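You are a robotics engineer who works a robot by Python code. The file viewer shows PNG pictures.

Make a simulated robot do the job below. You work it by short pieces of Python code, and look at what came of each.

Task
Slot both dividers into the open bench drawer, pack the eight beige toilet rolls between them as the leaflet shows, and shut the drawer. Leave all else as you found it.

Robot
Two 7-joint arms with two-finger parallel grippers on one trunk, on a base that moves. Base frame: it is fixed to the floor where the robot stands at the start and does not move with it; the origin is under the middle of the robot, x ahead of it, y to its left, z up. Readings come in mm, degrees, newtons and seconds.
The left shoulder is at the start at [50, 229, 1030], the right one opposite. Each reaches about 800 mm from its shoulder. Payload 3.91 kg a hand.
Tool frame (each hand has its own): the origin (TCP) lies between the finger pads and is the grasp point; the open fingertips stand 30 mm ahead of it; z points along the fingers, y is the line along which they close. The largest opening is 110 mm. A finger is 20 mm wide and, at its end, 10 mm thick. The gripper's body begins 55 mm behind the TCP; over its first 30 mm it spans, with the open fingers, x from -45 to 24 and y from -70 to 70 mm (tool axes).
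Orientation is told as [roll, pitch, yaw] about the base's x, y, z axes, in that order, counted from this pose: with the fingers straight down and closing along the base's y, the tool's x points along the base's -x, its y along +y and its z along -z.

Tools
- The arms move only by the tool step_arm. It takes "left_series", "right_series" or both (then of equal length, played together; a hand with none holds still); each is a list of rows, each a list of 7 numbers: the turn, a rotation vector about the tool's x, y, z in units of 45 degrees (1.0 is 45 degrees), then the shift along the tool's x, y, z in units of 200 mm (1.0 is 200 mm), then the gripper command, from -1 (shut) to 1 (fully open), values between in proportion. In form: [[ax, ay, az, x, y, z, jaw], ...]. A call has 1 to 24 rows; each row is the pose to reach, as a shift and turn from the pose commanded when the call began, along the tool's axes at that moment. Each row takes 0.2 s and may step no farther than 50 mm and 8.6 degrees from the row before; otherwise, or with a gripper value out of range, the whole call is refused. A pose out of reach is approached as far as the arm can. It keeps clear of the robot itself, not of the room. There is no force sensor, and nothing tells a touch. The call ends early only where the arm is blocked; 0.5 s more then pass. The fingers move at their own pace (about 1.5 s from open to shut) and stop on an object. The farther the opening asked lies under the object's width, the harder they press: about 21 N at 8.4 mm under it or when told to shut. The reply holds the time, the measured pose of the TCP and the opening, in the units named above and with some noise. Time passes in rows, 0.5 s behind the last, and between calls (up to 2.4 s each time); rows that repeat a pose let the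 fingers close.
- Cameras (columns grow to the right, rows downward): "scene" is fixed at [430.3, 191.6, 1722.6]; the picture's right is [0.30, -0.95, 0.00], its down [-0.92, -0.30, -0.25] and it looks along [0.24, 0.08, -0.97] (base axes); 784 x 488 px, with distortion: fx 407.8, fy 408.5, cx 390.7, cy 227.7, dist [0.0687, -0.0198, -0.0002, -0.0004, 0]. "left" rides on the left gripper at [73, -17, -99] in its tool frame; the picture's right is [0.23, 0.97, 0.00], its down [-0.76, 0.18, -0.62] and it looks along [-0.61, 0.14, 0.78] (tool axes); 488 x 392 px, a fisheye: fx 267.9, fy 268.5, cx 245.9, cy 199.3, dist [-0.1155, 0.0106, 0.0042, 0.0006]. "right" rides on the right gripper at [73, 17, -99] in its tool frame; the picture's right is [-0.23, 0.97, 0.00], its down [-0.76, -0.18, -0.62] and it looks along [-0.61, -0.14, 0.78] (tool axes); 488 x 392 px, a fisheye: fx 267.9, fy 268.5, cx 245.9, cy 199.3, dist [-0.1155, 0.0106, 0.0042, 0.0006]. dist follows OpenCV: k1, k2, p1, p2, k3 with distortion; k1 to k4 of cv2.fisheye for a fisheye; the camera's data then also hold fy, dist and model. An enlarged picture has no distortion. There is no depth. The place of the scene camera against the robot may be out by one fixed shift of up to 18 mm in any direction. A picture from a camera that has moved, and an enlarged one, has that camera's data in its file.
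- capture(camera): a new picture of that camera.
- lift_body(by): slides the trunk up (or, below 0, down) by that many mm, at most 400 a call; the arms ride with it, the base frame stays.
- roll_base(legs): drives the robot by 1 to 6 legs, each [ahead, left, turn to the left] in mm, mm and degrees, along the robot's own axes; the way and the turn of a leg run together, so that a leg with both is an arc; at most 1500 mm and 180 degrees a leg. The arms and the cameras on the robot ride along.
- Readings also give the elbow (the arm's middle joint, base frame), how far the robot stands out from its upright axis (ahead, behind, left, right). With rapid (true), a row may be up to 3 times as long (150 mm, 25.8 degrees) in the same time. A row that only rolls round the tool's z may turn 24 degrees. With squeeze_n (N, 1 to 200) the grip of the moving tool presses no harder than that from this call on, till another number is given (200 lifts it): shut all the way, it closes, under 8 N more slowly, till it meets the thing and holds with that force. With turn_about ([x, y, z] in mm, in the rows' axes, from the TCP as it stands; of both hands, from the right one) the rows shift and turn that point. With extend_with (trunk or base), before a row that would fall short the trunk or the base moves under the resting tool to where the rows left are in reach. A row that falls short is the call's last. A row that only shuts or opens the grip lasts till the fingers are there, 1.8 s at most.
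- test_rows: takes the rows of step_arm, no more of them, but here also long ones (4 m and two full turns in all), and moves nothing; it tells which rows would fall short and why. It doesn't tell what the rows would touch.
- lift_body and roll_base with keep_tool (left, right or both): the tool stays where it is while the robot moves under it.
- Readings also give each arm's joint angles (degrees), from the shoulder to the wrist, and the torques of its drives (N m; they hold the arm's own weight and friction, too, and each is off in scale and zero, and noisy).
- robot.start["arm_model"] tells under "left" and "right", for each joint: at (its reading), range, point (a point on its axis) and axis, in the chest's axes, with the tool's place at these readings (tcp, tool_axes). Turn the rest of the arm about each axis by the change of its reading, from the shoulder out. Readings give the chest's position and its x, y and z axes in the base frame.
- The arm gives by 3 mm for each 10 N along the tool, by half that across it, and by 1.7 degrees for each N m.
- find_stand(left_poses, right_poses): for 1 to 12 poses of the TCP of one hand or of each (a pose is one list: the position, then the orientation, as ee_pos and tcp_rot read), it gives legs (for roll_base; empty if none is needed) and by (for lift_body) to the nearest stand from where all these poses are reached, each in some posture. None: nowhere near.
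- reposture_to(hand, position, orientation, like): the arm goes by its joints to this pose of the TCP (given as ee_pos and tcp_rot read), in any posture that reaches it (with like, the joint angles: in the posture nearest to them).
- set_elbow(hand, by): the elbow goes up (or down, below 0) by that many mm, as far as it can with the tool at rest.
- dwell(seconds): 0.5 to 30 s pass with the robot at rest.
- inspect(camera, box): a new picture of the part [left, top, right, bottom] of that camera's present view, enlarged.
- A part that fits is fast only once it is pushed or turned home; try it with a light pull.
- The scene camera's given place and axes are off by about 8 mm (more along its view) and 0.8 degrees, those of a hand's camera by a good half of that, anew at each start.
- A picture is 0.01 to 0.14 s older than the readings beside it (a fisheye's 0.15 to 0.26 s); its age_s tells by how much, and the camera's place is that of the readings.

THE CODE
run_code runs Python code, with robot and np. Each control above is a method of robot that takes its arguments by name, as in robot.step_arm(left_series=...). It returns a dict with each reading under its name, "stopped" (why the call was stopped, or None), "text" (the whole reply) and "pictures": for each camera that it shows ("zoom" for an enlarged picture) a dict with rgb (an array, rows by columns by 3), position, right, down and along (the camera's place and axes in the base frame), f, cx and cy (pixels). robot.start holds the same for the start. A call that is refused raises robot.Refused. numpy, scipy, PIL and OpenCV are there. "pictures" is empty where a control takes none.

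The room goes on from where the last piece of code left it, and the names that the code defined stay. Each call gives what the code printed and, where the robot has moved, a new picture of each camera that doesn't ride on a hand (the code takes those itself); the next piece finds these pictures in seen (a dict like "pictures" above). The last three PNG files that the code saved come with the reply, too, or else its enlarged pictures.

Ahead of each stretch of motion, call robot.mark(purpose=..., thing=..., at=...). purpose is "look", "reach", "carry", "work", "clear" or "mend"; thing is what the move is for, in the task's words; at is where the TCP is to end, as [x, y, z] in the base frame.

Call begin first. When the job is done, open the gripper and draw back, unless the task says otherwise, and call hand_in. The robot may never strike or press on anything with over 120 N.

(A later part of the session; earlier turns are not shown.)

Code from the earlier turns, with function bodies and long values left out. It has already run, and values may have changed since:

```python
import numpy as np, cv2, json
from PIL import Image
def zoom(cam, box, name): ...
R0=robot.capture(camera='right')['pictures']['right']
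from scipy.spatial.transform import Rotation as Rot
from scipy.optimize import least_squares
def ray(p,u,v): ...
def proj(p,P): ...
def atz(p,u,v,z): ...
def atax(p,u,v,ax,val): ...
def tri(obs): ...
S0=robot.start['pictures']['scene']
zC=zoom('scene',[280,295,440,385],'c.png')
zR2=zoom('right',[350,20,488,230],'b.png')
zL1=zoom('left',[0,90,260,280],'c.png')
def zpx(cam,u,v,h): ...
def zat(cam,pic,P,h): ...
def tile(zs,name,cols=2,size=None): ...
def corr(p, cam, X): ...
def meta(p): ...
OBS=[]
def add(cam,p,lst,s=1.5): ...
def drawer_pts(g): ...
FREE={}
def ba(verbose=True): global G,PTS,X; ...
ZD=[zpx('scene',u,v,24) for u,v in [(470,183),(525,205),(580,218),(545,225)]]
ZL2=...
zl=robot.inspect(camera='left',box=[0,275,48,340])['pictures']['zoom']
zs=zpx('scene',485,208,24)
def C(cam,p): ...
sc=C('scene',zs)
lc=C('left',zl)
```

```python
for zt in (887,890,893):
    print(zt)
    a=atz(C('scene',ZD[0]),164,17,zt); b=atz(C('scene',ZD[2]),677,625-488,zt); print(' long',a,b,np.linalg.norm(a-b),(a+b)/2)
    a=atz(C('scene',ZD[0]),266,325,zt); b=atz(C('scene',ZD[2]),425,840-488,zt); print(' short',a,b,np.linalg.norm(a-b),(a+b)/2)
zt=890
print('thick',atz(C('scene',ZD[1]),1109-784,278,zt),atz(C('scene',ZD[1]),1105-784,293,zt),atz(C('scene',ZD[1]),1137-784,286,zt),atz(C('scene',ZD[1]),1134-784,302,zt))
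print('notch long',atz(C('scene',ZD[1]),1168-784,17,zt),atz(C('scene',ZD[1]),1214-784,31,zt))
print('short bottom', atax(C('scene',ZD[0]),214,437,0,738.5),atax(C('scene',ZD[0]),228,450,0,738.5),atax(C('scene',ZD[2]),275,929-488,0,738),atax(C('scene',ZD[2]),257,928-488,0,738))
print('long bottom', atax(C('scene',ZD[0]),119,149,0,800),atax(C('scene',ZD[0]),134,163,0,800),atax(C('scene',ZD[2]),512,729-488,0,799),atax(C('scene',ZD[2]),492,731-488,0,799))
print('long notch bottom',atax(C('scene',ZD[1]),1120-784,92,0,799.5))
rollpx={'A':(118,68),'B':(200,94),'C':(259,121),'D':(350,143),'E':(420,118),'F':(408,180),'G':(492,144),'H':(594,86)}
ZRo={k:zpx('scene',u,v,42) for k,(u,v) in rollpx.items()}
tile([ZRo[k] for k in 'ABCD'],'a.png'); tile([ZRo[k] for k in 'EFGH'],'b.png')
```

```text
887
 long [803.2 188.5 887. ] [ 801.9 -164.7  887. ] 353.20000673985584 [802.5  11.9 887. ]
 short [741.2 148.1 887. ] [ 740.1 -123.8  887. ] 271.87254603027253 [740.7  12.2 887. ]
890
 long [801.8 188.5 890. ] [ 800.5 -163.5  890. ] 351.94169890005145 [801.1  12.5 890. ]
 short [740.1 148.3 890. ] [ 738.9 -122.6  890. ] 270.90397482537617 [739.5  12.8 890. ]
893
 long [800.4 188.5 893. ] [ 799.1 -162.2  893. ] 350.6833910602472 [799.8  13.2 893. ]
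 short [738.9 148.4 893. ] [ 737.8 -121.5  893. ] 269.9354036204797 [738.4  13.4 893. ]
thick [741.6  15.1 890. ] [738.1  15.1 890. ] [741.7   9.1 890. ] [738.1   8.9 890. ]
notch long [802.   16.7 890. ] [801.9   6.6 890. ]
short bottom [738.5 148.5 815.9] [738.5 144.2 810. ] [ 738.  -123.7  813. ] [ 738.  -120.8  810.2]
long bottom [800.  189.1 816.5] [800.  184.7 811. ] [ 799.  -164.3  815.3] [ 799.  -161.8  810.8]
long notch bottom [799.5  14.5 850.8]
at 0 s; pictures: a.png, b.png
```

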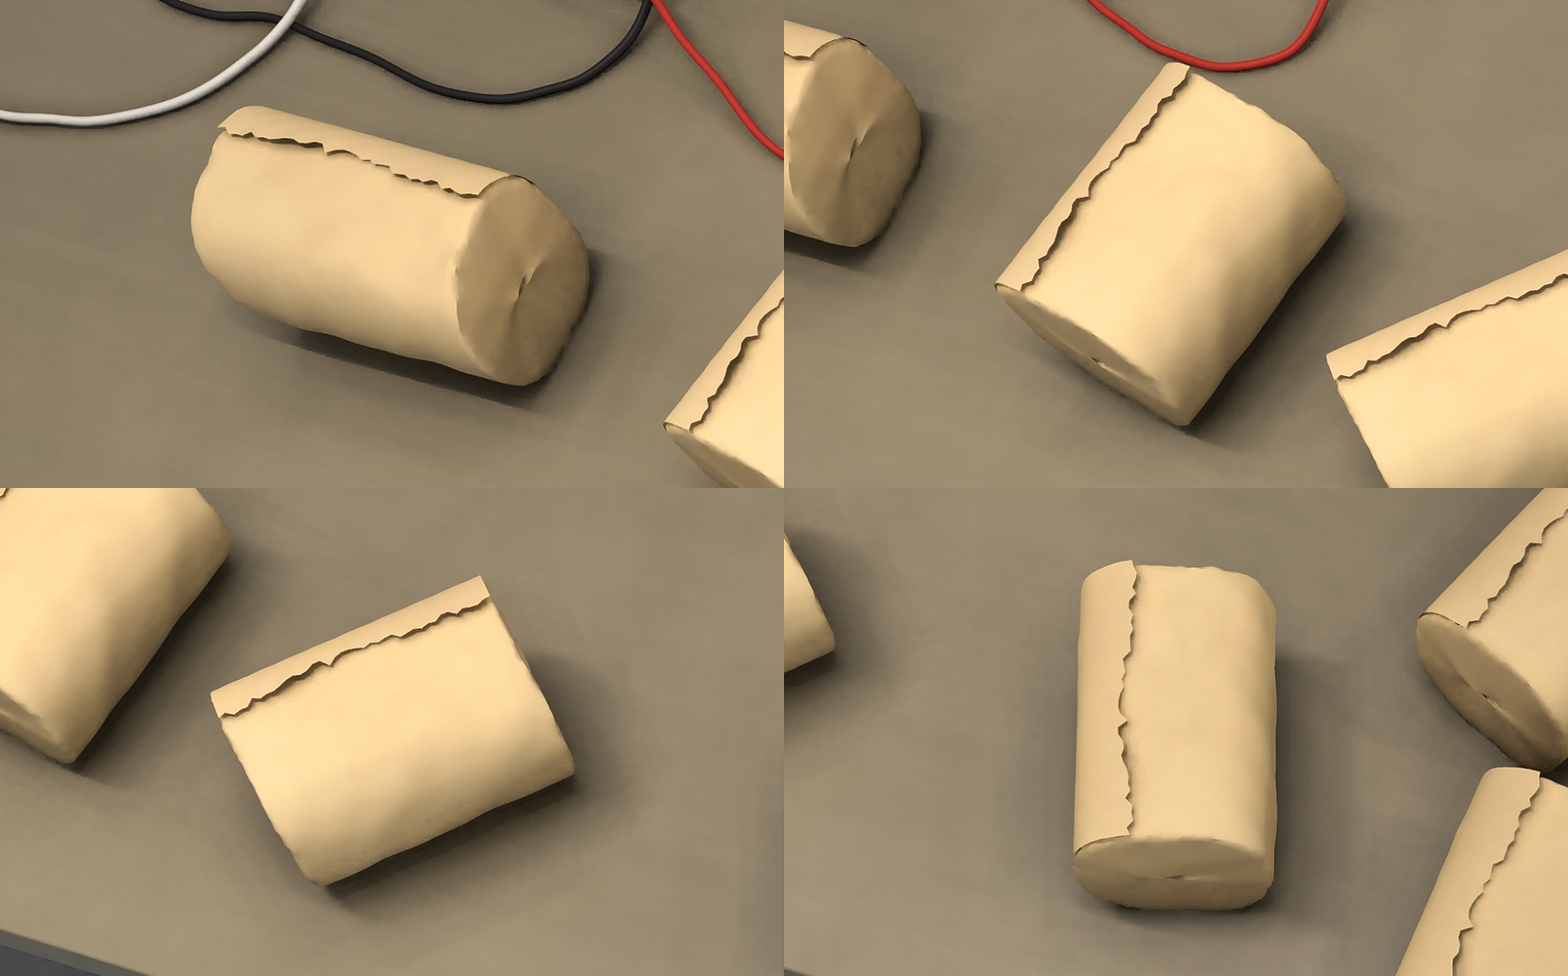

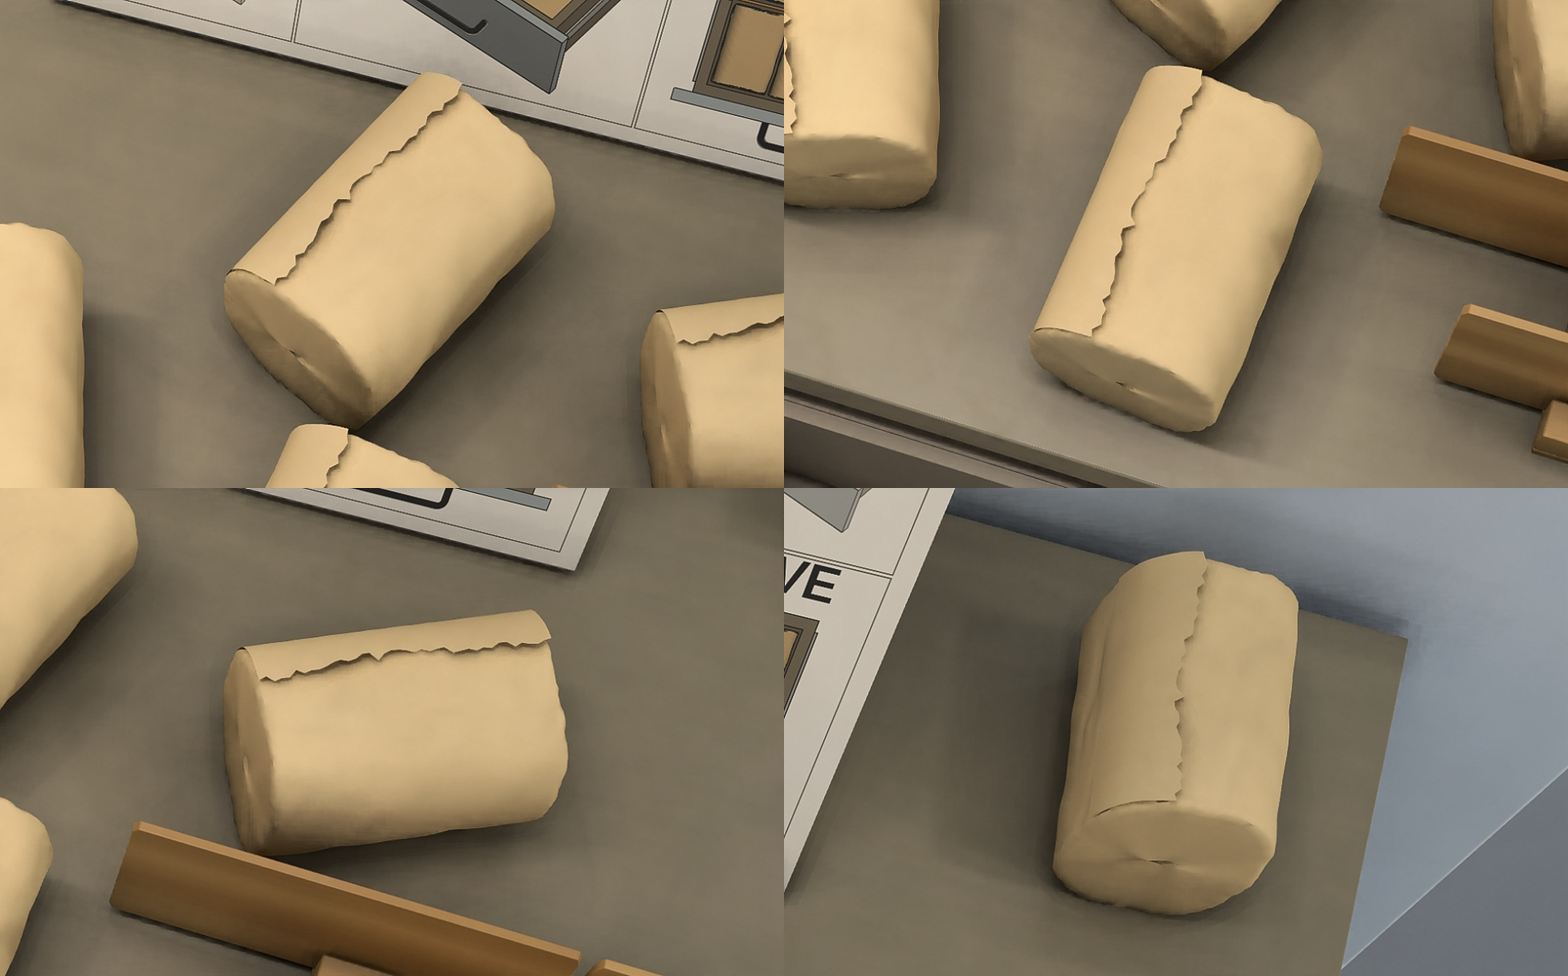

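```python
ZT=805
outl={
'A':[(221,126),(240,107),(258,106),(380,140),(514,176),(535,184),(570,215),(589,255),(587,300),(565,345),(540,381),(515,385),(480,374),(400,356),(300,329),(240,303),(205,270),(192,230),(194,185),(210,155)],
'B':[(1169,63),(1188,66),(1240,98),(1290,134),(1330,170),(1346,205),(1310,255),(1240,345),(1187,425),(1140,404),(1080,373),(1020,330),(996,288),(1050,215),(1110,140)],
'C':[(211,693),(340,636),(481,576),(510,630),(545,695),(574,755),(573,774),(500,808),(400,850),(325,885),(300,872),(265,815),(230,745)],
'D':[(1082,578),(1100,565),(1132,560),(1200,567),(1250,575),(1275,605),(1277,700),(1276,800),(1273,880),(1255,904),(1190,909),(1120,907),(1085,890),(1073,860),(1076,750),(1079,650)],
'E':[(420,73),(445,73),(465,87),(510,125),(545,165),(555,205),(540,235),(490,290),(430,360),(365,428),(330,420),(280,385),(240,340),(224,295),(228,272),(290,205),(350,143)],
'F':[(1148,68),(1170,65),(1202,70),(1260,97),(1305,120),(1322,155),(1295,220),(1255,320),(1217,420),(1195,432),(1130,414),(1070,387),(1035,355),(1030,335),(1070,240),(1110,150)],
'G':[(240,649),(380,630),(533,610),(548,625),(558,690),(567,745),(558,800),(540,819),(420,835),(275,854),(245,850),(230,800),(223,720),(226,665)],
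'H':[(1203,551),(1250,567),(1290,583),(1298,610),(1289,720),(1277,835),(1258,885),(1215,909),(1170,913),(1100,903),(1058,880),(1054,850),(1068,740),(1083,630),(1120,575),(1160,555)]}
offs={'A':(0,0),'B':(784,0),'C':(0,488),'D':(784,488),'E':(0,0),'F':(784,0),'G':(0,488),'H':(784,488)}
def rollpts(c,yaw,L,W,H,n=2.0,N=48):
    t=np.linspace(0,2*np.pi,N,endpoint=False)
    yy=np.sign(np.cos(t))*np.abs(np.cos(t))**(2/n)*W/2; zz=np.sign(np.sin(t))*np.abs(np.sin(t))**(2/n)*H/2
    P=np.r_[np.c_[np.full(N,L/2),yy,zz],np.c_[np.full(N,-L/2),yy,zz]]
    return P@Rot.from_euler('z',yaw,degrees=True).as_matrix().T+np.array(c)
from scipy.spatial import ConvexHull
def sdist(pic,P,pts):
    uv=proj(pic,P); h=ConvexHull(uv)
    return (pts@h.equations[:,:2].T+h.equations[:,2]).max(1)
keys='ABCDEFGH'
y0={'A':90,'B':-55,'C':-85,'D':-18,'E':-60,'F':-5,'G':80,'H':-10}
def fitrolls():
    cs={k:C('scene',ZRo[k]) for k in keys}
    def res(x):
        L,W,H,n=x[:4]; r=[]
        for i,k in enumerate(keys):
            cx,cy,yw=x[4+3*i:7+3*i]
            r+=list(sdist(cs[k],rollpts([cx,cy,ZT+H/2],yw,L,W,H,n),np.array(outl[k],float)-offs[k]))
        return np.array(r)
    x0=[110,78,75,2.3]
    for k in keys:
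        o=(np.array(outl[k],float)-offs[k]); P=atz(cs[k],*o.mean(0),ZT+38)
        best=min(range(-90,90,10),key=lambda a:np.sum(sdist(cs[k],rollpts(P,a,110,78,75),o)**2))
        x0+=[P[0],P[1],best]
    s=least_squares(res,x0,diff_step=1e-3)
    print(s.x[:4],np.std(s.fun))
    return {k:s.x[4+3*i:7+3*i] for i,k in enumerate(keys)},s.x[:4]
ROLL,RD=fitrolls()
for k in keys: print(k,ROLL[k])
ims=[]
for k in keys:
    im=ZRo[k]['rgb'].copy()
    for u,v in proj(C('scene',ZRo[k]),rollpts([*ROLL[k][:2],ZT+RD[2]/2],ROLL[k][2],*RD)): cv2.circle(im,(int(u),int(v)),2,(255,0,0),-1)
    ims.append(im[:,150:650])
tile(ims,'a.png',cols=4)
```

```text
[117.3  78.9  74.9   2.7] 2.150029844228048
A [ 806.  1007.3  -89.3]
B [803.5 799.3 -11.1]
C [783.9 637.9 -45.7]
D [793.  417.1  18.3]
E [903.4 280.5 -22.9]
F [747.1 260.3  -4. ]
G [892.4 101.9 -64.5]
H [1107.7  -91.7    5.6]
at 0 s; pictures: a.png
```

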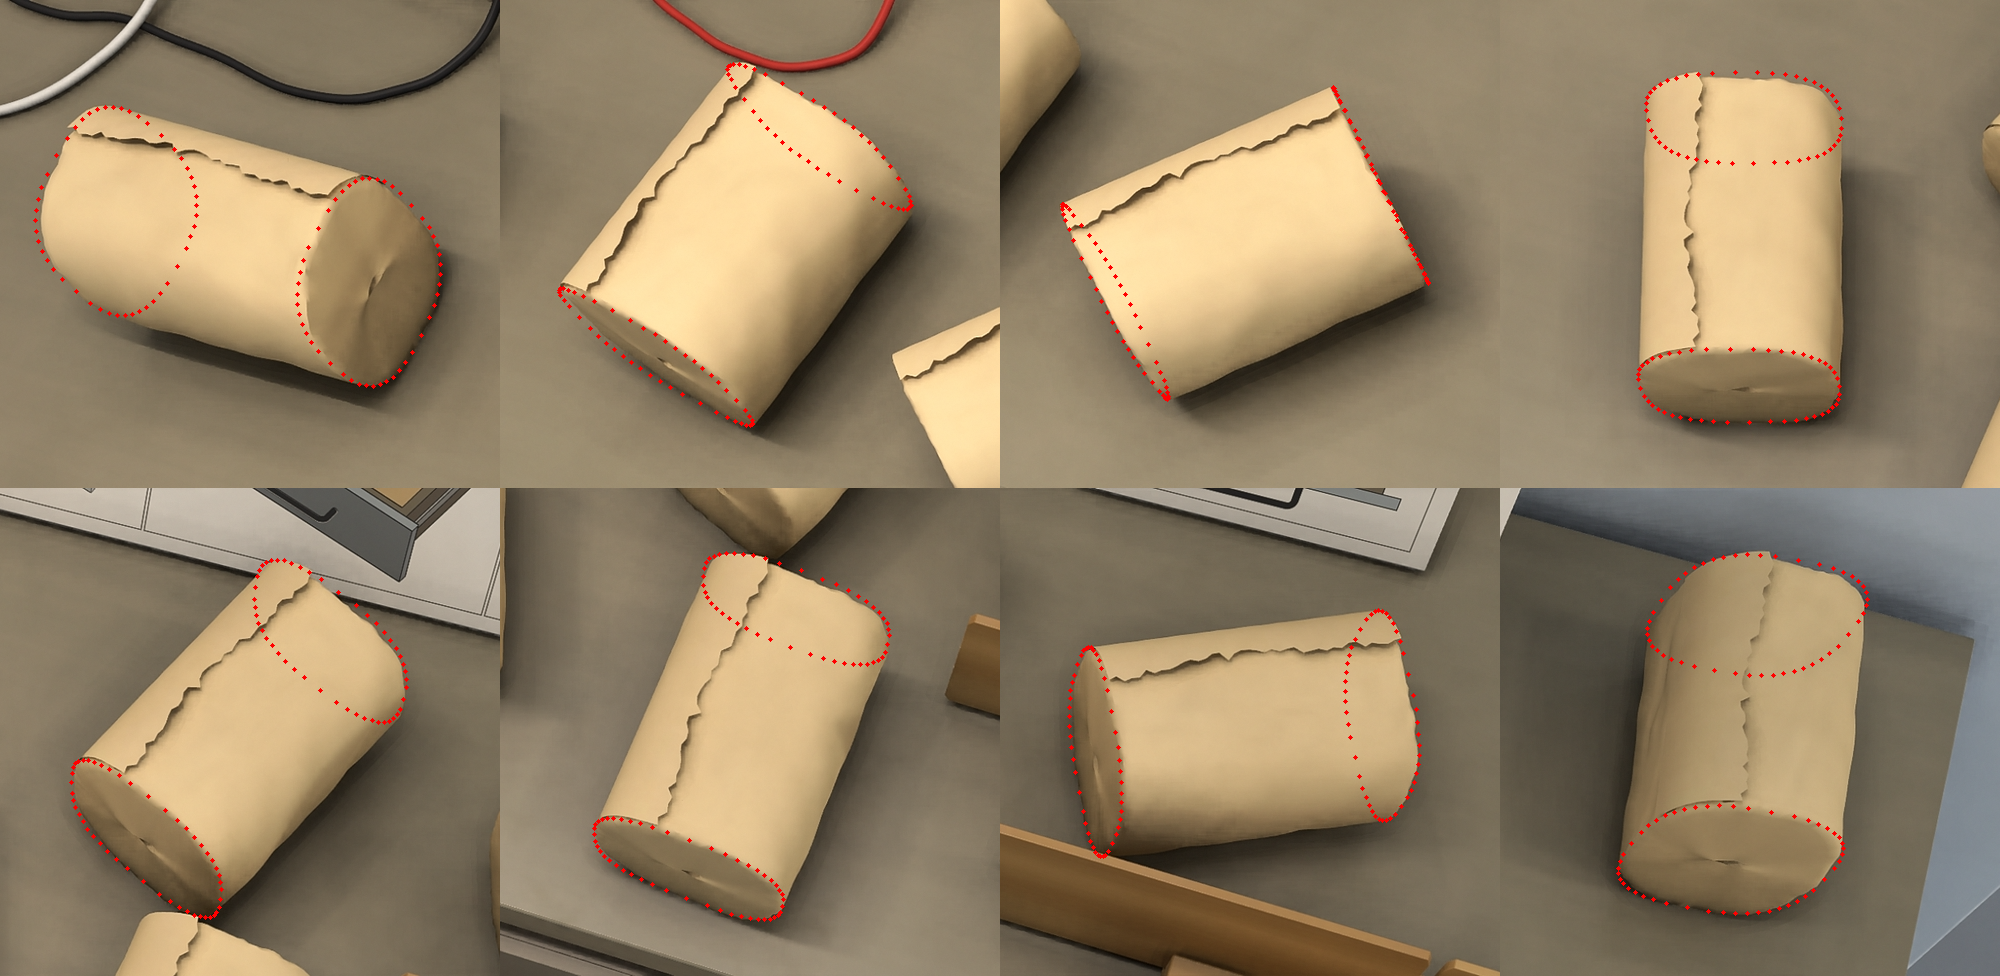

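```python
zb=zoom('scene',[300,360,560,488],'a.png')
zl2=robot.inspect(camera='left',box=[30,0,200,100])['pictures']['zoom']
zr2=robot.inspect(camera='right',box=[60,0,250,80])['pictures']['zoom']
tile([zl2,zr2],'b.png')
Image.fromarray(S0['rgb']).resize((1568,976),Image.LANCZOS).save('c.png')
S=C('scene',S0)
print('bench edge',[atz(S,u,v,ZT) for u,v in [(0,94),(300,190),(589,276),(635,68)]])
print('leaflet bottom',[atz(S,u,v,ZT) for u,v in [(362,74),(524,116)]])
print('legs',[atz(S,u,v,0) for u,v in [(133,178),(492,292)]])
print('wheels',[atz(S,u,v,100) for u,v in [(383,404),(480,440)]])
print('handle',tri([(C('scene',zC),256,249),(C('left',zL1),263,279),(C('right',zR2),254,238)]),tri([(C('scene',zC),547,348),(C('left',zL1),97,238),(C('right',zR2),115,276)]))
print('handle corners',tri([(C('scene',zC),249,311),(C('left',zL1),252,241),(C('right',zR2),261,196)]),tri([(C('scene',zC),527,399),(C('left',zL1),75,193),(C('right',zR2),118,239)]))
```

```text
bench edge [array([ 668.1, 1274.9,  805. ]), array([661., 502., 805.]), array([ 667.9, -188. ,  805. ]), array([1217.8, -190. ,  805. ])]
leaflet bottom [array([1001.6,  461.1,  805. ]), array([1010.5,   40.2,  805. ])]
legs [array([ 700. , 1485.1,    0. ]), array([ 696.9, -154.8,    0. ])]
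wheels [array([163.3, 147.9, 100. ]), array([ 159.8, -218.8,  100. ])]
handle (array([356.6, 323.4, 710.2]), [3.2, 1.3, 2.1]) (array([355.5, 173.3, 709.9]), [2.7, 1.6, 1.3])
handle corners (array([325.6, 317.9, 709. ]), [1.4, 0.7, 0.9]) (array([325.9, 176.1, 708.6]), [1.8, 0.5, 1.3])
at 0 s; pictures: a.png, b.png, c.png
```

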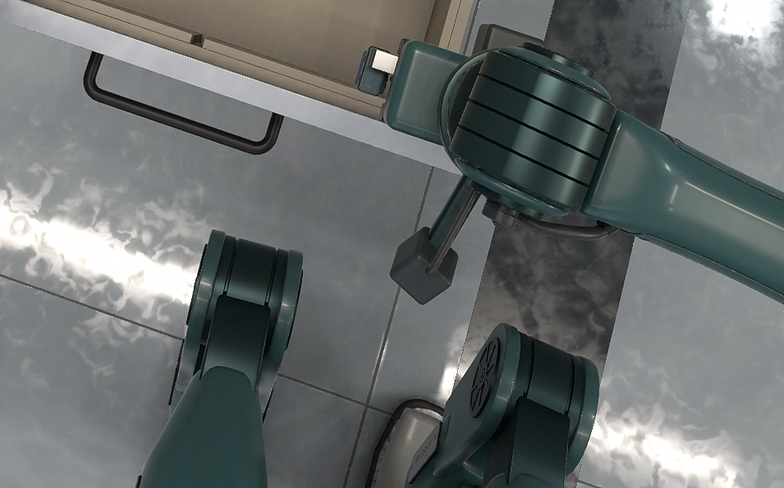

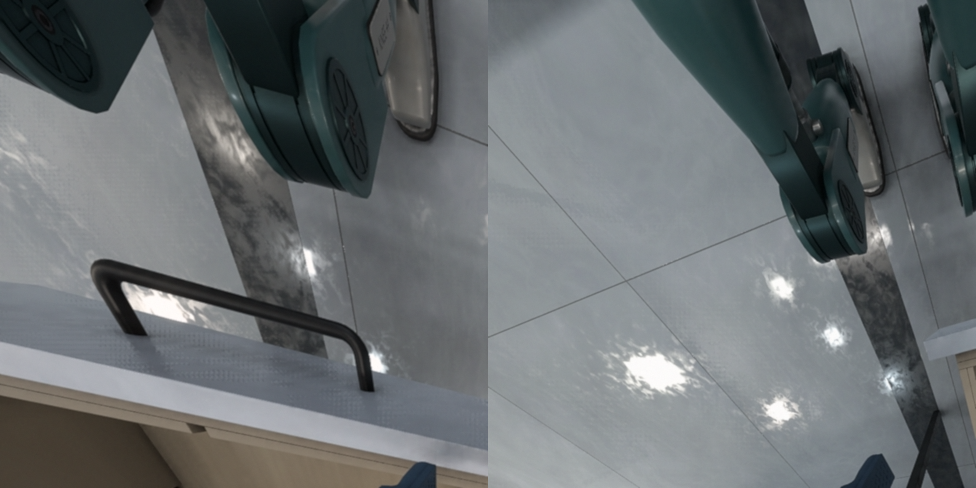

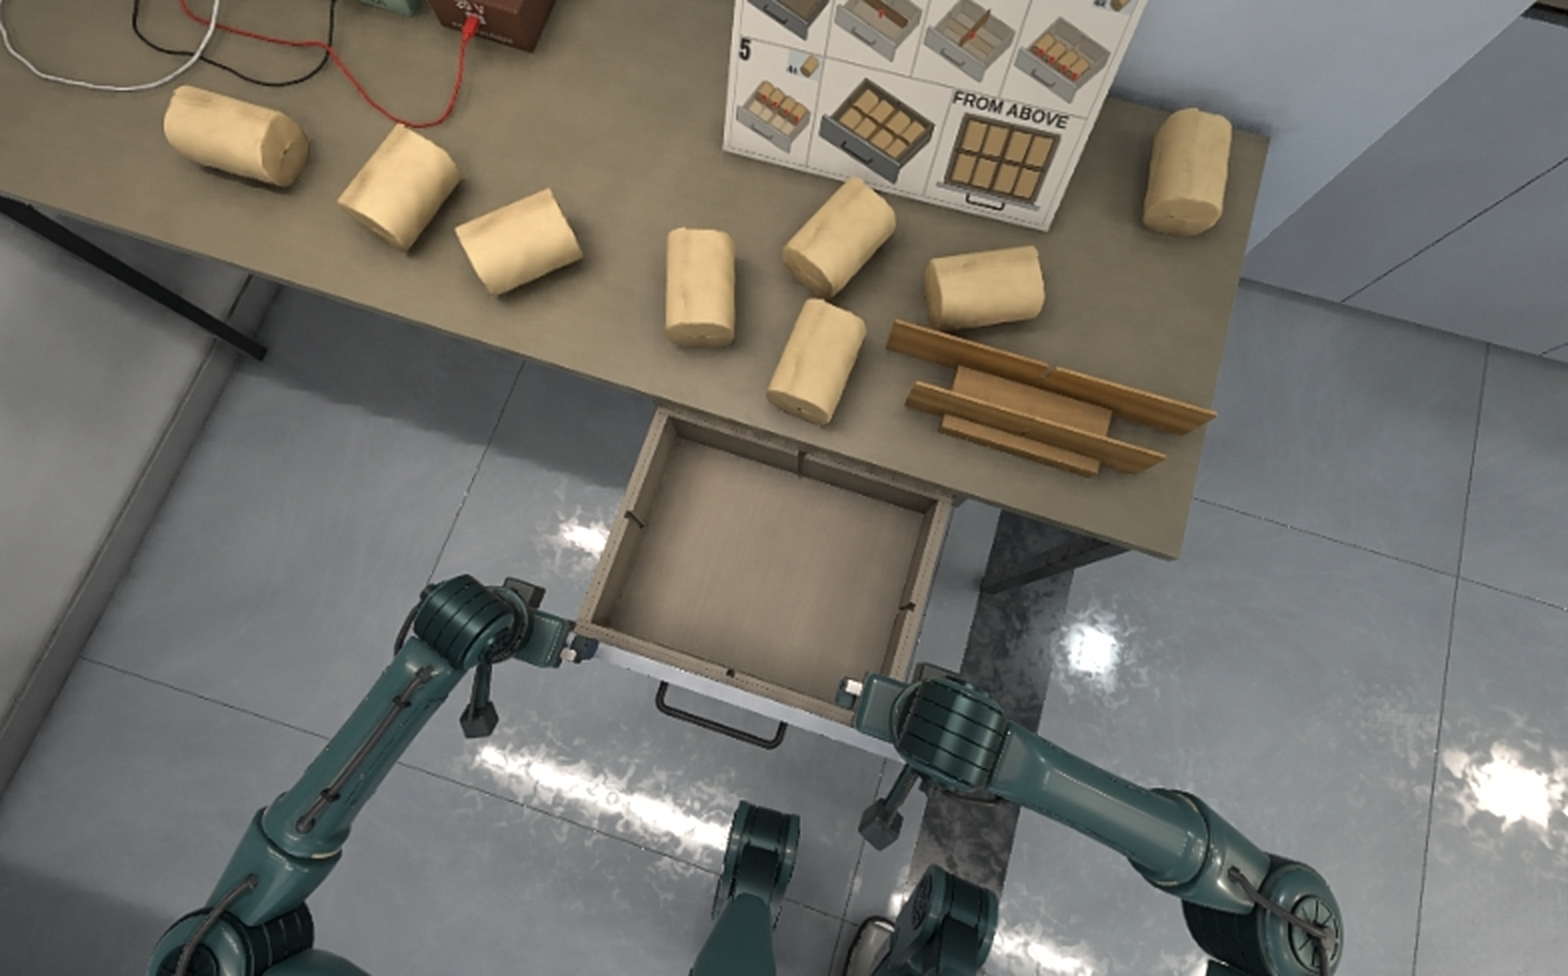

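```python
za=robot.inspect(camera='left',box=[60,0,330,130])['pictures']['zoom']
zb2=robot.inspect(camera='right',box=[150,0,430,130])['pictures']['zoom']
tile([cv2.resize(za['rgb'],(976,976)),cv2.resize(zb2['rgb'],(976,976))],'a.png')
print(meta(za),meta(zb2))
print('left knee front',tri([(C('scene',zb),258,240),(C('left',zl2),300,180)]))
print('right knee front',tri([(C('scene',zb),550,342),(C('right',zr2),820-488,261)]))
print('right knee hub',tri([(C('scene',zb),487,374),(C('right',zr2),852-488,208),(C('left',zl2),50,35)]))
```

```text
{'position': array([297.4, 442.1, 929.8]), 'right': array([-0.2,  1. , -0. ]), 'down': array([0.8, 0.2, 0.6]), 'along': array([ 0.6,  0.1, -0.8]), 'f': 186.8, 'cx': 400.4, 'cy': 400.4, 'age_s': 0.256} {'position': array([ 337.1,   86.2, 1036.2]), 'right': array([0.2, 1. , 0. ]), 'down': array([ 0.8, -0.2,  0.6]), 'along': array([ 0.6, -0.1, -0.8]), 'f': 181.3, 'cx': 98.9, 'cy': 388.7, 'age_s': 0.191}
left knee front (array([222.6, 152.1, 459. ]), [0.4, 0.4])
right knee front (array([253.4, -87.5, 642.7]), [3.1, 3.1])
right knee hub (array([169.5, -92. , 417.3]), [2.4, 6.9, 6.0])
at 0 s; pictures: a.png
```

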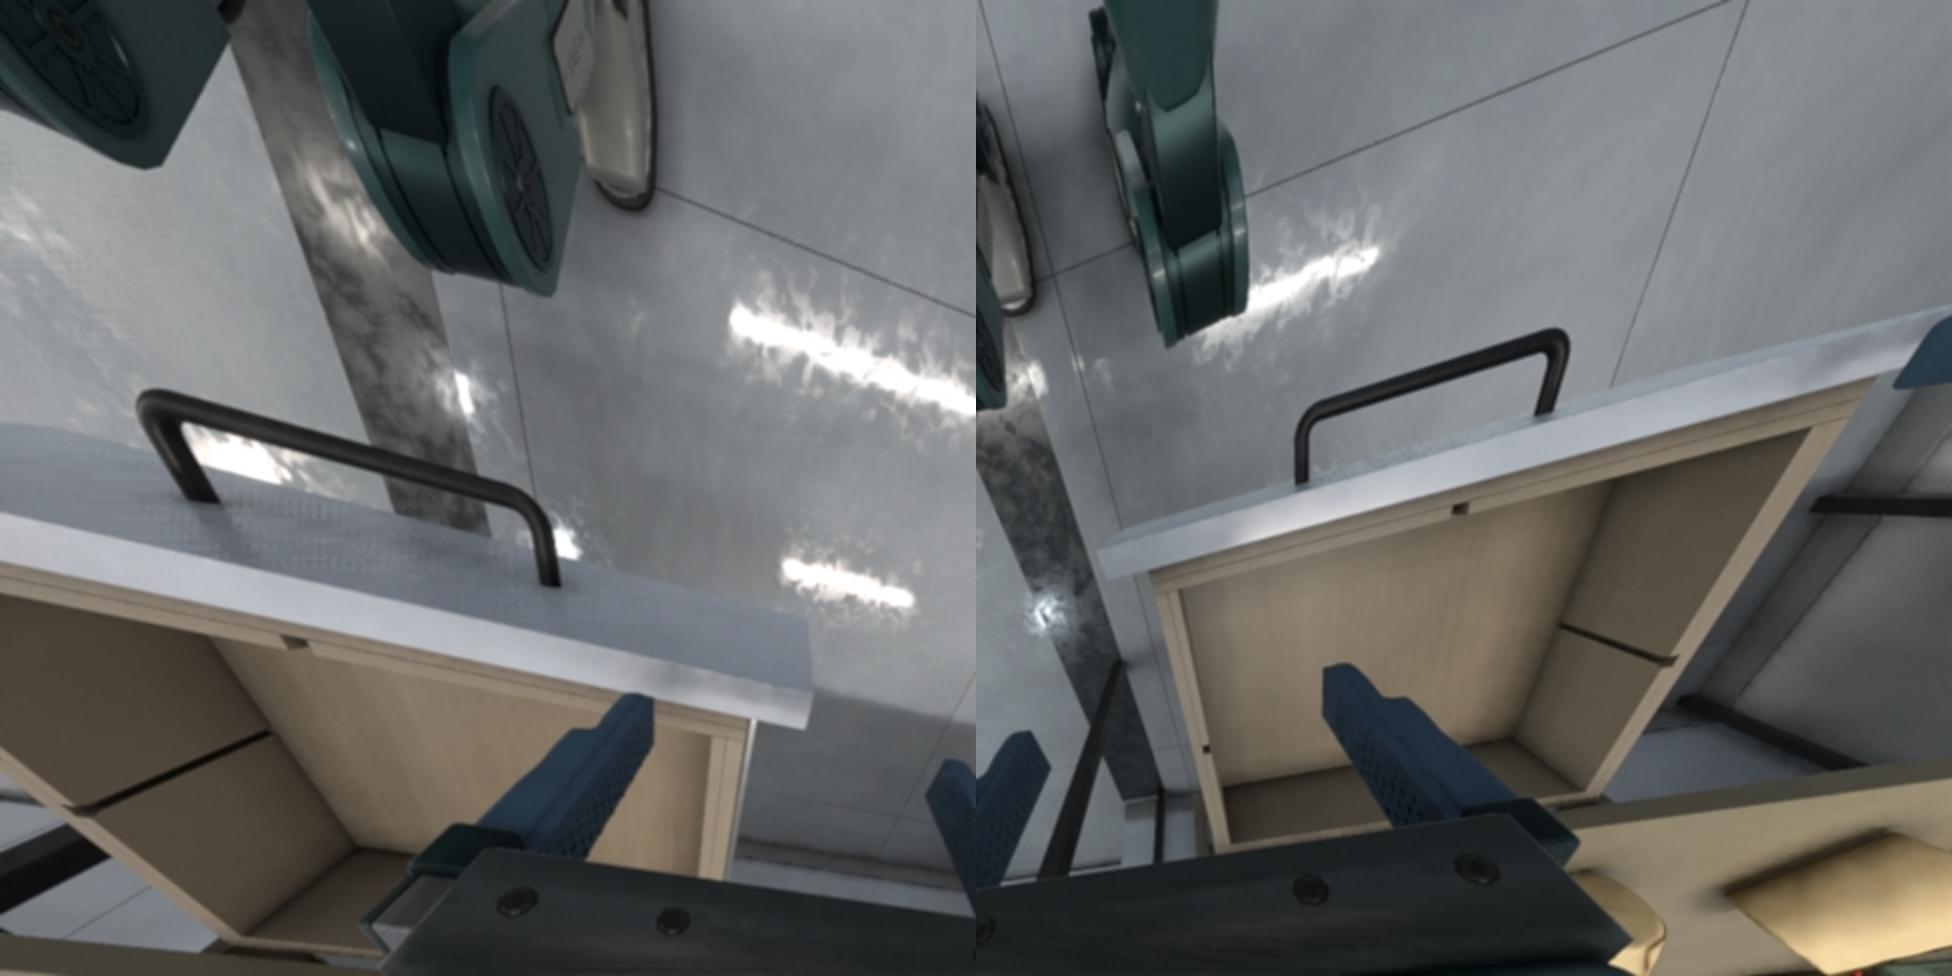

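```python
fl1=zpx('left',112,185,60); fl2=zpx('left',365,222,60)
fr1=zpx('right',122,218,60); fr2=zpx('right',380,178,60)
tile([fl1,fl2,fr1,fr2],'a.png')
zg=zpx('scene',440,355,25); zg2=zpx('scene',265,322,25)
tile([zg,zg2],'b.png')
```

```text
at 0 s; pictures: a.png, b.png
```

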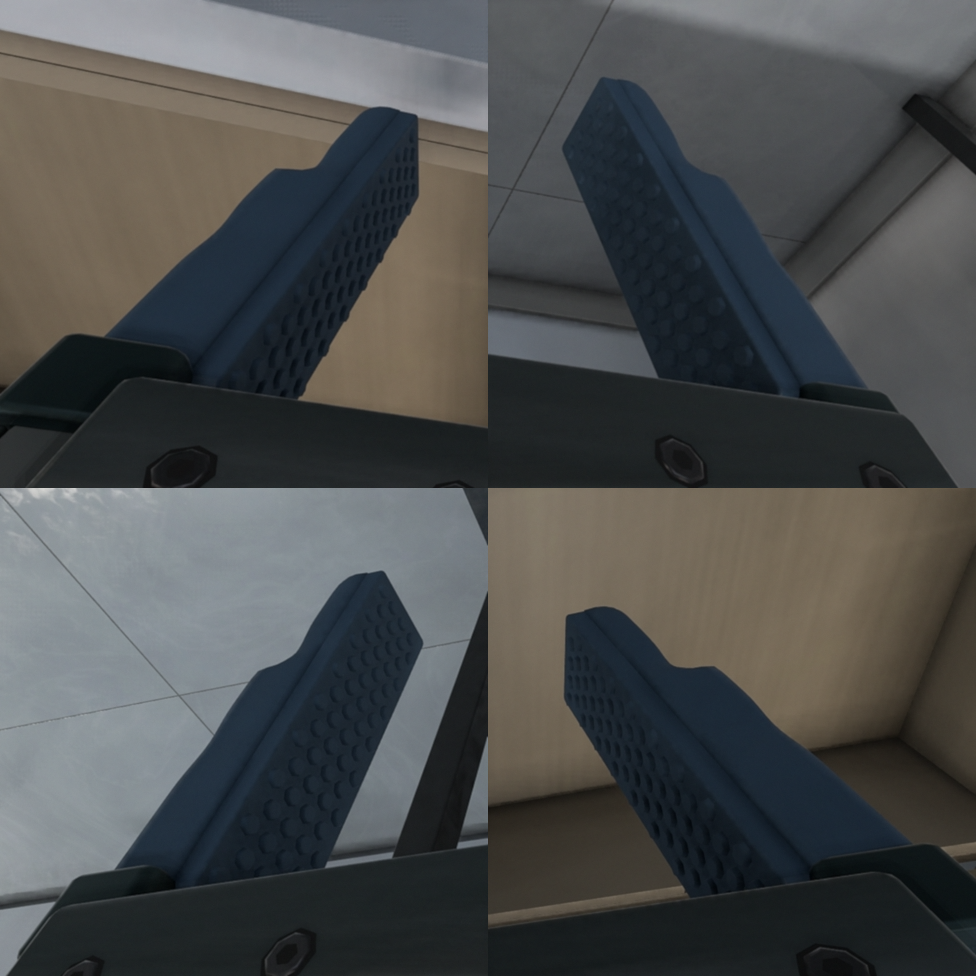

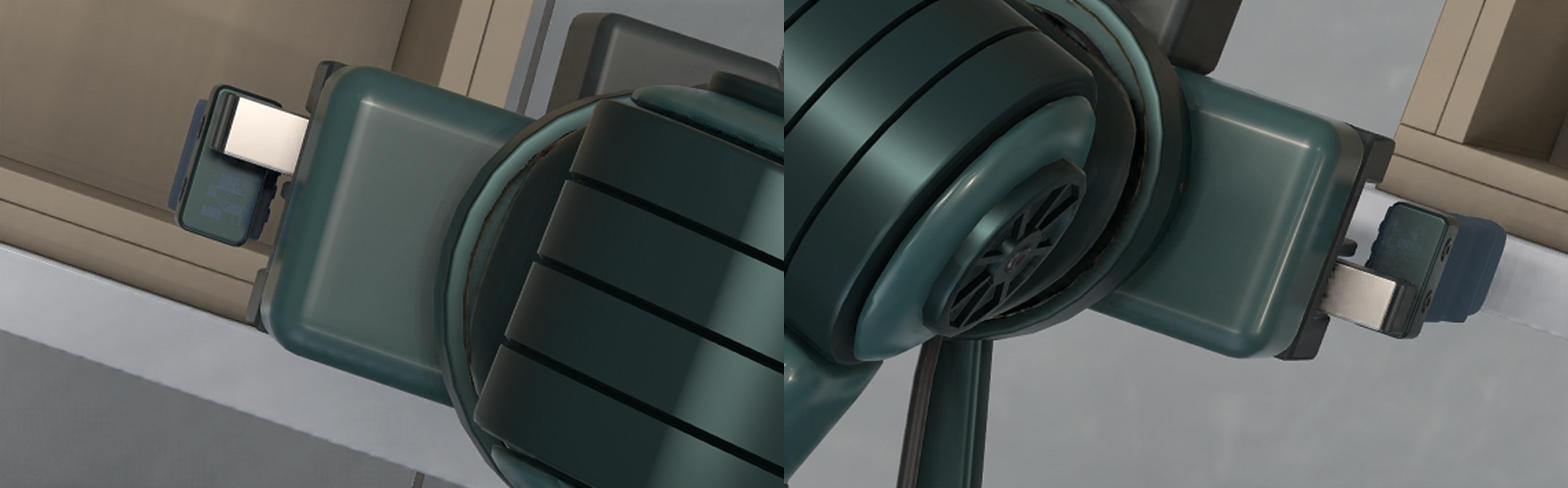

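```python
R00=np.diag([-1.,1,-1])
def rpy2R(r): return Rot.from_euler('xyz',r,degrees=True).as_matrix()@R00
def R2rpy(R): return Rot.from_matrix(R@R00.T).as_euler('xyz',degrees=True)
CAMT={'left':(np.array([73.,-17,-99]),np.array([0.2272,0.9738,0.0]),np.array([-0.7613,0.1776,-0.6236])),
      'right':(np.array([73.,17,-99]),np.array([-0.2272,0.9738,0.0]),np.array([-0.7613,-0.1776,-0.6236]))}
def toolcam(cam,p):
    q=meta(p); o,r,d=CAMT[cam]; q['position']=o; q['right']=r; q['down']=d; q['along']=np.cross(r,d); return q
for cam,z,pts in [('left',fl1,[(416,115),(400,112),(375,108),(325,160),(312,168),(275,169),(210,238),(108,333),(218,383),(190,355)]),
                  ('left',fl2,[(601-488,78),(625-488,81),(660-488,110),(688-488,162),(722-488,179),(765-488,240),(862-488,383),(785-488,392)]),
                  ('right',fr1,[(384,571-488),(350,577-488),(298,650-488),(258,672-488),(120,865-488),(205,880-488)]),
                  ('right',fr2,[(567-488,615-488),(605-488,606-488),(668-488,660-488),(715-488,667-488),(905-488,845-488)])]:
    t=toolcam(cam,z); print(cam,[atax(t,u,v,0,10) [1:] for u,v in pts])
for cam,z,(u,v) in [('left',fl1,(419,197)),('left',fl2,(562-488,149)),('right',fr1,(423,644-488)),('right',fr2,(564-488,701-488))]:
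    print(cam,atax(toolcam(cam,z),u,v,0,-10))
```

```text
left [array([-55.1,  25.1]), array([-58.2,  24.9]), array([-62.8,  24.4]), array([-63.2,   1.9]), array([-64. ,  -1.3]), array([-68.7,  -3.7]), array([-68.1, -23.7]), array([-68.7, -43.5]), array([-54.5, -48.3]), array([-59.2, -44.9])]
left [array([55.3, 24.8]), array([61. , 25.7]), array([65.3, 16.6]), array([64. , -0.1]), array([69.2, -3.4]), array([ 69.6, -18.4]), array([ 69.7, -44.7]), array([ 56.3, -48. ])]
right [array([-58.9,  31.2]), array([-67.2,  31.8]), array([-68.2,   5.8]), array([-74.3,   0.8]), array([-74.4, -41.4]), array([-58.2, -46.2])]
right [array([58.9, 31.2]), array([66.7, 31.6]), array([68.1,  5.4]), array([73.5,  0.2]), array([ 72.7, -44.5])]
left [-10.  -55.2  26.5]
left [-10.   56.4  26.5]
right [-10.  -58.9  30.6]
right [-10.   58.3  29.9]
at 0 s; pictures: none, as the robot has not moved
```

```python
TOBS=[('left',toolcam('left',fl1),(1,-1),417,114),('left',toolcam('left',fl1),(-1,-1),419,197),
('left',toolcam('left',fl2),(1,1),113,78),('left',toolcam('left',fl2),(-1,1),74,149),
('right',toolcam('right',fr1),(1,-1),384,83),('right',toolcam('right',fr1),(-1,-1),423,156),
('right',toolcam('right',fr2),(1,1),79,127),('right',toolcam('right',fr2),(-1,1),76,213)]
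# each picture also gets a small pose error of its own (noise of the readings)
def pkey(cam,p): return (cam,)+tuple(np.round(p['position'],2))
def ba(verbose=True):
    global X,G,PTS,FT,PE
    names=list(FREE); pk=sorted({pkey(o[0],o[1]) for o in OBS if o[0]!='scene'})
    n0=30; n1=n0+3*len(names)
    def unpack(x):
        Xc={'scene':x[0:6],'left':x[6:12],'right':x[12:18]}
        P=drawer_pts(x[18:27])
        for i,n in enumerate(names): P[n]=x[n0+3*i:n0+3+3*i]
        E={k:x[n1+6*i:n1+6+6*i] for i,k in enumerate(pk)}
        return Xc,P,E
    def res(x):
        Xc,P,E=unpack(x); r=[]; cache={}
        for cam,p,n,u,v,s in OBS:
            if id(p) not in cache:
                cache[id(p)]=corr(p,cam,Xc if cam=='scene' else {cam:Xc[cam]+E[pkey(cam,p)]})
            r+=list((proj(cache[id(p)],P[n])[0]-[u,v])/s)
        ft=x[27:30]
        for cam,p,(sx,sy),u,v in TOBS:
            r+=list((proj(corr(p,cam,Xc),[sx*ft[0],sy*ft[1],ft[2]])[0]-[u,v])/1.5)
        r+=list((ft-[9.8,55.2,29.7])/[0.5,0.5,1.0])
        r+=list(x[0:3]/12)+list(x[3:6]/0.6)
        for o in (6,12): r+=list(x[o:o+3]/3)+list(x[o+3:o+6]/0.35)
        for k in pk: r+=list(E[k][:3]/0.5)+list(E[k][3:]/0.08)
        return np.array(r)
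    x0=np.r_[np.zeros(18),[522,247,0,262,344,768,668,7,9.5],[10,55,30]]
    for n in names: x0=np.r_[x0,FREE[n]]
    x0=np.r_[x0,np.zeros(6*len(pk))]
    s=least_squares(res,x0,loss='soft_l1',f_scale=2)
    X,PTS,PE=unpack(s.x); G=s.x[18:27]; FT=s.x[27:30]
    Cv=np.linalg.inv(s.jac.T@s.jac); sd=np.sqrt(np.diag(Cv))
    with np.printoptions(precision=2):
        print(X); print('G',G); print('sd',sd[18:27],'FT',FT)
        r=res(s.x)
        if verbose:
            for i,o in enumerate(OBS):
                if np.abs(r[2*i:2*i+2]).max()>1.8: print(o[0],o[2],r[2*i:2*i+2]*o[5])
            print('tips',r[2*len(OBS):2*len(OBS)+2*len(TOBS)]*1.5)
        for i,n in enumerate(names): print(n,PTS[n],sd[n0+3*i:n0+3+3*i])
def add(cam,p,lst,s=1.5):
    m=meta(p)
    for n,u,v in lst: OBS.append((cam,m,n,u,v,s))
add('scene',zs,[('stTFL',250,294),('stBFL',231,322),('sNotchL',668,313),('sTopL',721,262)],2)
add('scene',ZD[3],[('stBFR',390,384)],2)
add('left',zl,[('stTFL',191.5,78.5),('stBFL',216,52.5),('sNotchL',68.5,103.5),('sTopL',2.5,159),('stBFR',9,37)],2)
FREE.update({'stTFL':[722,102,829],'stBFL':[722,102,805],'sNotchL':[738,15,851],'sTopL':[738,15,890],'stBFR':[722,-76,805]})
ba()
AM=robot.start['arm_model']
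def fk(side,q,allpts=False):
    m=AM[side]; R=np.eye(3); t=np.zeros(3); pts=[]; axs=[]
    for i in range(7):
        a=np.array(m['axis'][i]); a=a/np.linalg.norm(a); p=np.array(m['point'][i])
        pts.append(R@p+t); axs.append(R@a)
        Ri=Rot.from_rotvec(a*np.radians(q[i]-m['at'][i])).as_matrix()
        t=R@(p-Ri@p)+t; R=R@Ri
    P=R@np.array(m['tcp'])+t; Rt=R@np.array(m['tool_axes']).T
    return (P,Rt,np.array(pts),np.array(axs)) if allpts else (P,Rt)
for s in ('left','right'):
    P,Rt,pts,axs=fk(s,[0,0,0,2,0,0,0],True); print(s,P,pts, Rt)
```

```text
{'scene': array([-4.01,  9.35, -6.65, -0.21, -0.26, -0.12]), 'left': array([-0.41, -2.17,  1.74, -0.1 ,  0.01, -0.05]), 'right': array([ 0.56, -0.58,  6.32, -0.18, -0.17, -0.04])}
G [524.22 247.26  -0.02 261.98 344.48 764.77 665.3    6.63   9.7 ]
sd [1.15 0.49 0.1  0.76 0.86 1.7  2.02 0.13 0.14] FT [ 9.71 55.69 28.98]
right cFL [ 3.28 -2.52]
left cBR [-3.02 -0.18]
left fBR [3.35 0.75]
tips [ 0.66  0.74 -0.32 -0.14  0.32 -0.79 -0.84  0.13 -0.94  0.2   0.99  0.27
 -0.51  0.27  0.56 -0.94]
stTFL [724.75 101.9  824.78] [1.72 0.99 2.17]
stBFL [724.98 101.87 800.69] [1.75 0.99 2.28]
sNotchL [741.01  15.27 847.67] [1.78 1.16 2.  ]
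sTopL [741.35  15.02 886.01] [1.75 1.16 1.86]
stBFR [724.6  -77.41 800.87] [1.85 1.43 2.21]
left [  67.1  229.1 -800.4] [[  50.   164.6    0. ]
 [  50.   229.     0. ]
 [  50.   229.   -93. ]
 [  70.   229.  -310. ]
 [  53.4  229.  -406.7]
 [  60.5  229.  -610.5]
 [  62.4  229.1 -665.5]] [[-1. -0.  0.]
 [-0.  1.  0.]
 [-0.  0. -1.]]
right [  67.  -229.1 -800.5] [[  50.  -164.6    0. ]
 [  50.  -229.     0. ]
 [  50.  -229.   -93. ]
 [  69.9 -229.  -310.1]
 [  53.3 -229.1 -406.7]
 [  60.5 -229.1 -610.6]
 [  62.4 -229.1 -665.6]] [[-1. -0.  0.]
 [-0.  1. -0.]
 [-0. -0. -1.]]
at 0 s; pictures: none, as the robot has not moved
```

```python
ZT=800.8
ROLL,RD=fitrolls()
for k in keys: print(k,ROLL[k])
zt=886
a=atz(C('scene',ZD[0]),164,17,zt); b=atz(C('scene',ZD[2]),677,625-488,zt); print(' long',a,b,np.linalg.norm(a-b),(a+b)/2); LONG=(a,b)
a=atz(C('scene',ZD[0]),266,325,zt); b=atz(C('scene',ZD[2]),425,840-488,zt); print(' short',a,b,np.linalg.norm(a-b),(a+b)/2); SHORT=(a,b)
S=C('scene',S0)
for z in (650,750,900,1100): print(z,[atz(S,u,487,z) for u in (330,380,430,480)])
def Rz(a): return Rot.from_euler('z',a,degrees=True).as_matrix()
def Rx(a): return Rot.from_euler('x',a,degrees=True).as_matrix()
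def Ry(a): return Rot.from_euler('y',a,degrees=True).as_matrix()
def ori(yaw,pitch=0,lean=0,flip=False):
    # yaw: heading of the roll's axis; pitch>0: fingers point toward +axis; lean>0: fingers point toward the axis' left; flip: camera on the far side
    return Rz(yaw)@Rx(lean)@Ry(-pitch)@(Rz(180) if flip else np.eye(3))@R00
def ik(side,P,R,stand,q0,wq=0.02):
    bx,by,bh,bz=stand
    Pl=Rz(-bh)@(np.array(P,float)-[bx,by,bz]); Rl=Rz(-bh)@R
    rg=np.array(AM[side]['range']); q0=np.clip(q0,rg[:,0]+3.1,rg[:,1]-3.1)
    def res(q):
        p,r=fk(side,q); return np.r_[p-Pl,Rot.from_matrix(r@Rl.T).as_rotvec()*300,(q-q0)*wq]
    s=least_squares(res,q0,bounds=(rg[:,0]+3,rg[:,1]-3),xtol=1e-4,ftol=1e-5,max_nfev=60)
    pts=fk(side,s.x,True)[2]
    return s.x,np.linalg.norm(s.fun[:6]),Rz(bh)@pts[3]+[bx,by,bz],np.linalg.norm(pts[5]-pts[1])
def chk(side,stand,lst,q):
    for n,P,R in lst:
        q,e,el,d=ik(side,P,R,stand,q); print(f'{n:10s}',q.round(0),'err %.1f'%e,'elbow',el.round(0),'d %.0f'%d)
    return q
qR=np.array(AM['right']['at']); qL=np.array(AM['left']['at'])
def rp(k,dz=0): return np.r_[ROLL[k][:2],ZT+37.5+dz]
SR=(290,-150,60,1090)
lstR=[('mid',(620,110,1000),ori(-20)),('long',(803,12,880),ori(-90)),('longup',(803,12,980),ori(-90)),('over',(524,247,960),ori(-90)),('in',(524,247,740),ori(-90)),
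('short',(741,-12,880),ori(-90)),('over',(549,247,940),ori(-180)),('in',(549,247,740),ori(-180)),
('H',rp('H',25)-[7,0,0],ori(5.6,15,0,True)),('Hup',rp('H',130)-[40,0,0],ori(5.6,15,0,True)),('Hin',(451,134,730),ori(0,15,-18,True)),
('G',rp('G',40),ori(-64.5,0,0,True)),('Gin',(458,195,765),ori(0,0,0,True)),
('F',rp('F',25),ori(-4,0,0,True)),('Fup',(458,350,860),ori(0,0,18,True)),('Fin',(458,360,730),ori(0,0,18,True))]
q=chk('right',SR,lstR,qR)
```

```text
[117.6  79.1  75.    2.7] 2.1511483560713467
A [ 806.5 1009.4  -89.1]
B [804.6 801.1 -10.9]
C [785.4 639.2 -45.6]
D [795.  418.   18.4]
E [906.  281.4 -22.7]
F [749.4 260.7  -3.9]
G [895.5 102.4 -64.4]
H [1111.9  -91.2    5.8]
 long [804.4 189.  886. ] [ 804.  -163.8  886. ] 352.762719146213 [804.2  12.6 886. ]
 short [742.6 148.5 886. ] [ 742.2 -123.   886. ] 271.5237705745374 [742.4  12.7 886. ]
650 [array([ 50. , 223.8, 650. ]), array([ 85. , 114.3, 650. ]), array([120.7,   5. , 650. ]), array([ 157. , -103.7,  650. ])]
750 [array([ 84.3, 220.8, 750. ]), array([116. , 121.5, 750. ]), array([148.4,  22.4, 750. ]), array([181.3, -76.2, 750. ])]
900 [array([135.7, 216.4, 900. ]), array([162.5, 132.3, 900. ]), array([189.9,  48.4, 900. ]), array([217.8, -35. , 900. ])]
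1100 [array([ 204.2,  210.5, 1100. ]), array([ 224.5,  146.8, 1100. ]), array([ 245.3,   83.2, 1100. ]), array([ 266.4,   20. , 1100. ])]
mid        [ 85.  41. -64. 115. -84. 112. -26.] err 0.0 elbow [ 800. -102. 1076.] d 362
long       [ 70.  75. -71. 112. -95.  92.   6.] err 0.0 elbow [ 815. -288. 1063.] d 372
longup     [ 81.  73. -64. 111. -86. 107.   7.] err 0.0 elbow [ 819. -275. 1082.] d 380
over       [ 87.  12. -75.  86. -94. 104.  43.] err 0.0 elbow [ 708.   21. 1077.] d 472
in         [  68.   12.  -88.   79. -111.   83.   38.] err 0.0 elbow [694.   3. 973.] d 495
short      [ 76.  79. -79. 127. -94.  89.  18.] err 0.0 elbow [ 812. -304. 1074.] d 310
over       [ 88.  16. -80.  87. -93.  99. 130.] err 0.0 elbow [ 724.    7. 1082.] d 471
in         [  70.   15.  -92.   79. -108.   80.  126.] err 0.0 elbow [708.  -2. 987.] d 496
H          [ 79.  74. -83.  56. -99.  73.  37.] err 0.0 elbow [ 818. -278. 1073.] d 558
Hup        [  90.   79.  -78.   68. -105.   90.   42.] err 0.0 elbow [ 813. -304. 1095.] d 528
Hin        [  59.    3.  -91.   88. -115.  110.  145.] err 0.0 elbow [642.  11. 929.] d 465
G          [  71.   56.  -64.   77. -103.   97.  143.] err 0.0 elbow [ 817. -186. 1035.] d 501
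Gin        [  62.   11.  -84.   95. -117.   93.  142.] err 0.0 elbow [684.  -3. 949.] d 441
F          [  77.   26.  -72.   64. -106.   95.   99.] err 0.0 elbow [ 758.  -39. 1031.] d 538
Fup        [  73.   -2.  -76.   72. -122.   84.  130.] err 0.0 elbow [ 636.   52. 1006.] d 518
Fin        [  63.   -6.  -83.   57. -128.   69.  126.] err 0.0 elbow [605.  42. 953.] d 555
at 0 s; pictures: none, as the robot has not moved
```

```python
r=robot.capture(camera='scene'); print(r.keys(), r['text'][:600])
r=robot.capture(camera='right'); print(r['pictures']['right']['position'], R0['position'])
S2=(215,520,0,1090)
lstL=[('C',rp('C',40),ori(-45.6)),('Cin',(458,300,765),ori(0)),('A',rp('A',25),ori(90.9,20)),('Ain',(590,360,730),ori(0,20,18)),('B',rp('B',40),ori(-10.9)),('Bin',(590,300,765),ori(0))]
q=chk('left',S2,lstL,qL)
lstR=[('mid',(620,330,1000),ori(-180)),('E',rp('E',25)-[10,-4,0],ori(-22.7,20,0,True)),('Ein',(582,134,730),ori(0,20,-18,True)),('D',rp('D',40),ori(18.4,0,0,True)),('Din',(590,195,765),ori(0,0,0,True))]
q=chk('right',S2,lstR,np.array([70,15,-85,90,-105,95,100.]))
```

```text
dict_keys(['stopped', 'text', 'taken', 'pictures']) taken
[ 337.1   86.2 1036.2] [ 337.1   86.2 1036.2]
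C          [  68.   14.  -52.   66.   55. -108.   -6.] err 0.0 elbow [551. 809. 986.] d 532
Cin        [ 55. -20. -90.  82.  56. -95. 100.] err 23.0 elbow [498. 624. 927.] d 485
A          [ 79.  41. -74.  45.  58. -91.  93.] err 0.0 elbow [ 507.  939. 1047.] d 579
Ain        [  54.  -20.  -90.   67.   33. -103.   82.] err 17.8 elbow [495. 624. 923.] d 530
B          [  72.   32.  -57.   62.   65. -102.   12.] err 0.0 elbow [ 526.  900. 1014.] d 543
Bin        [ 67. -20. -90.  62.  67. -84.  83.] err 25.8 elbow [527. 624. 980.] d 543
mid        [ 85.  46. -65. 113. -84. 111.  67.] err 0.0 elbow [ 493.   80. 1080.] d 371
E          [  82.   22.  -82.   48. -114.   76.   51.] err 0.0 elbow [ 558.  196. 1051.] d 573
Ein        [  62.   77. -100.  122. -146.   67.   61.] err 0.0 elbow [ 341.   -7. 1045.] d 332
D          [  81.   16.  -77.   61. -102.   95.   25.] err 0.0 elbow [ 566.  225. 1048.] d 545
Din        [  63.   71.  -85.  114. -107.   75.   45.] err 0.0 elbow [ 373.    4. 1037.] d 365
at 0 s; pictures: none, as the robot has not moved
```

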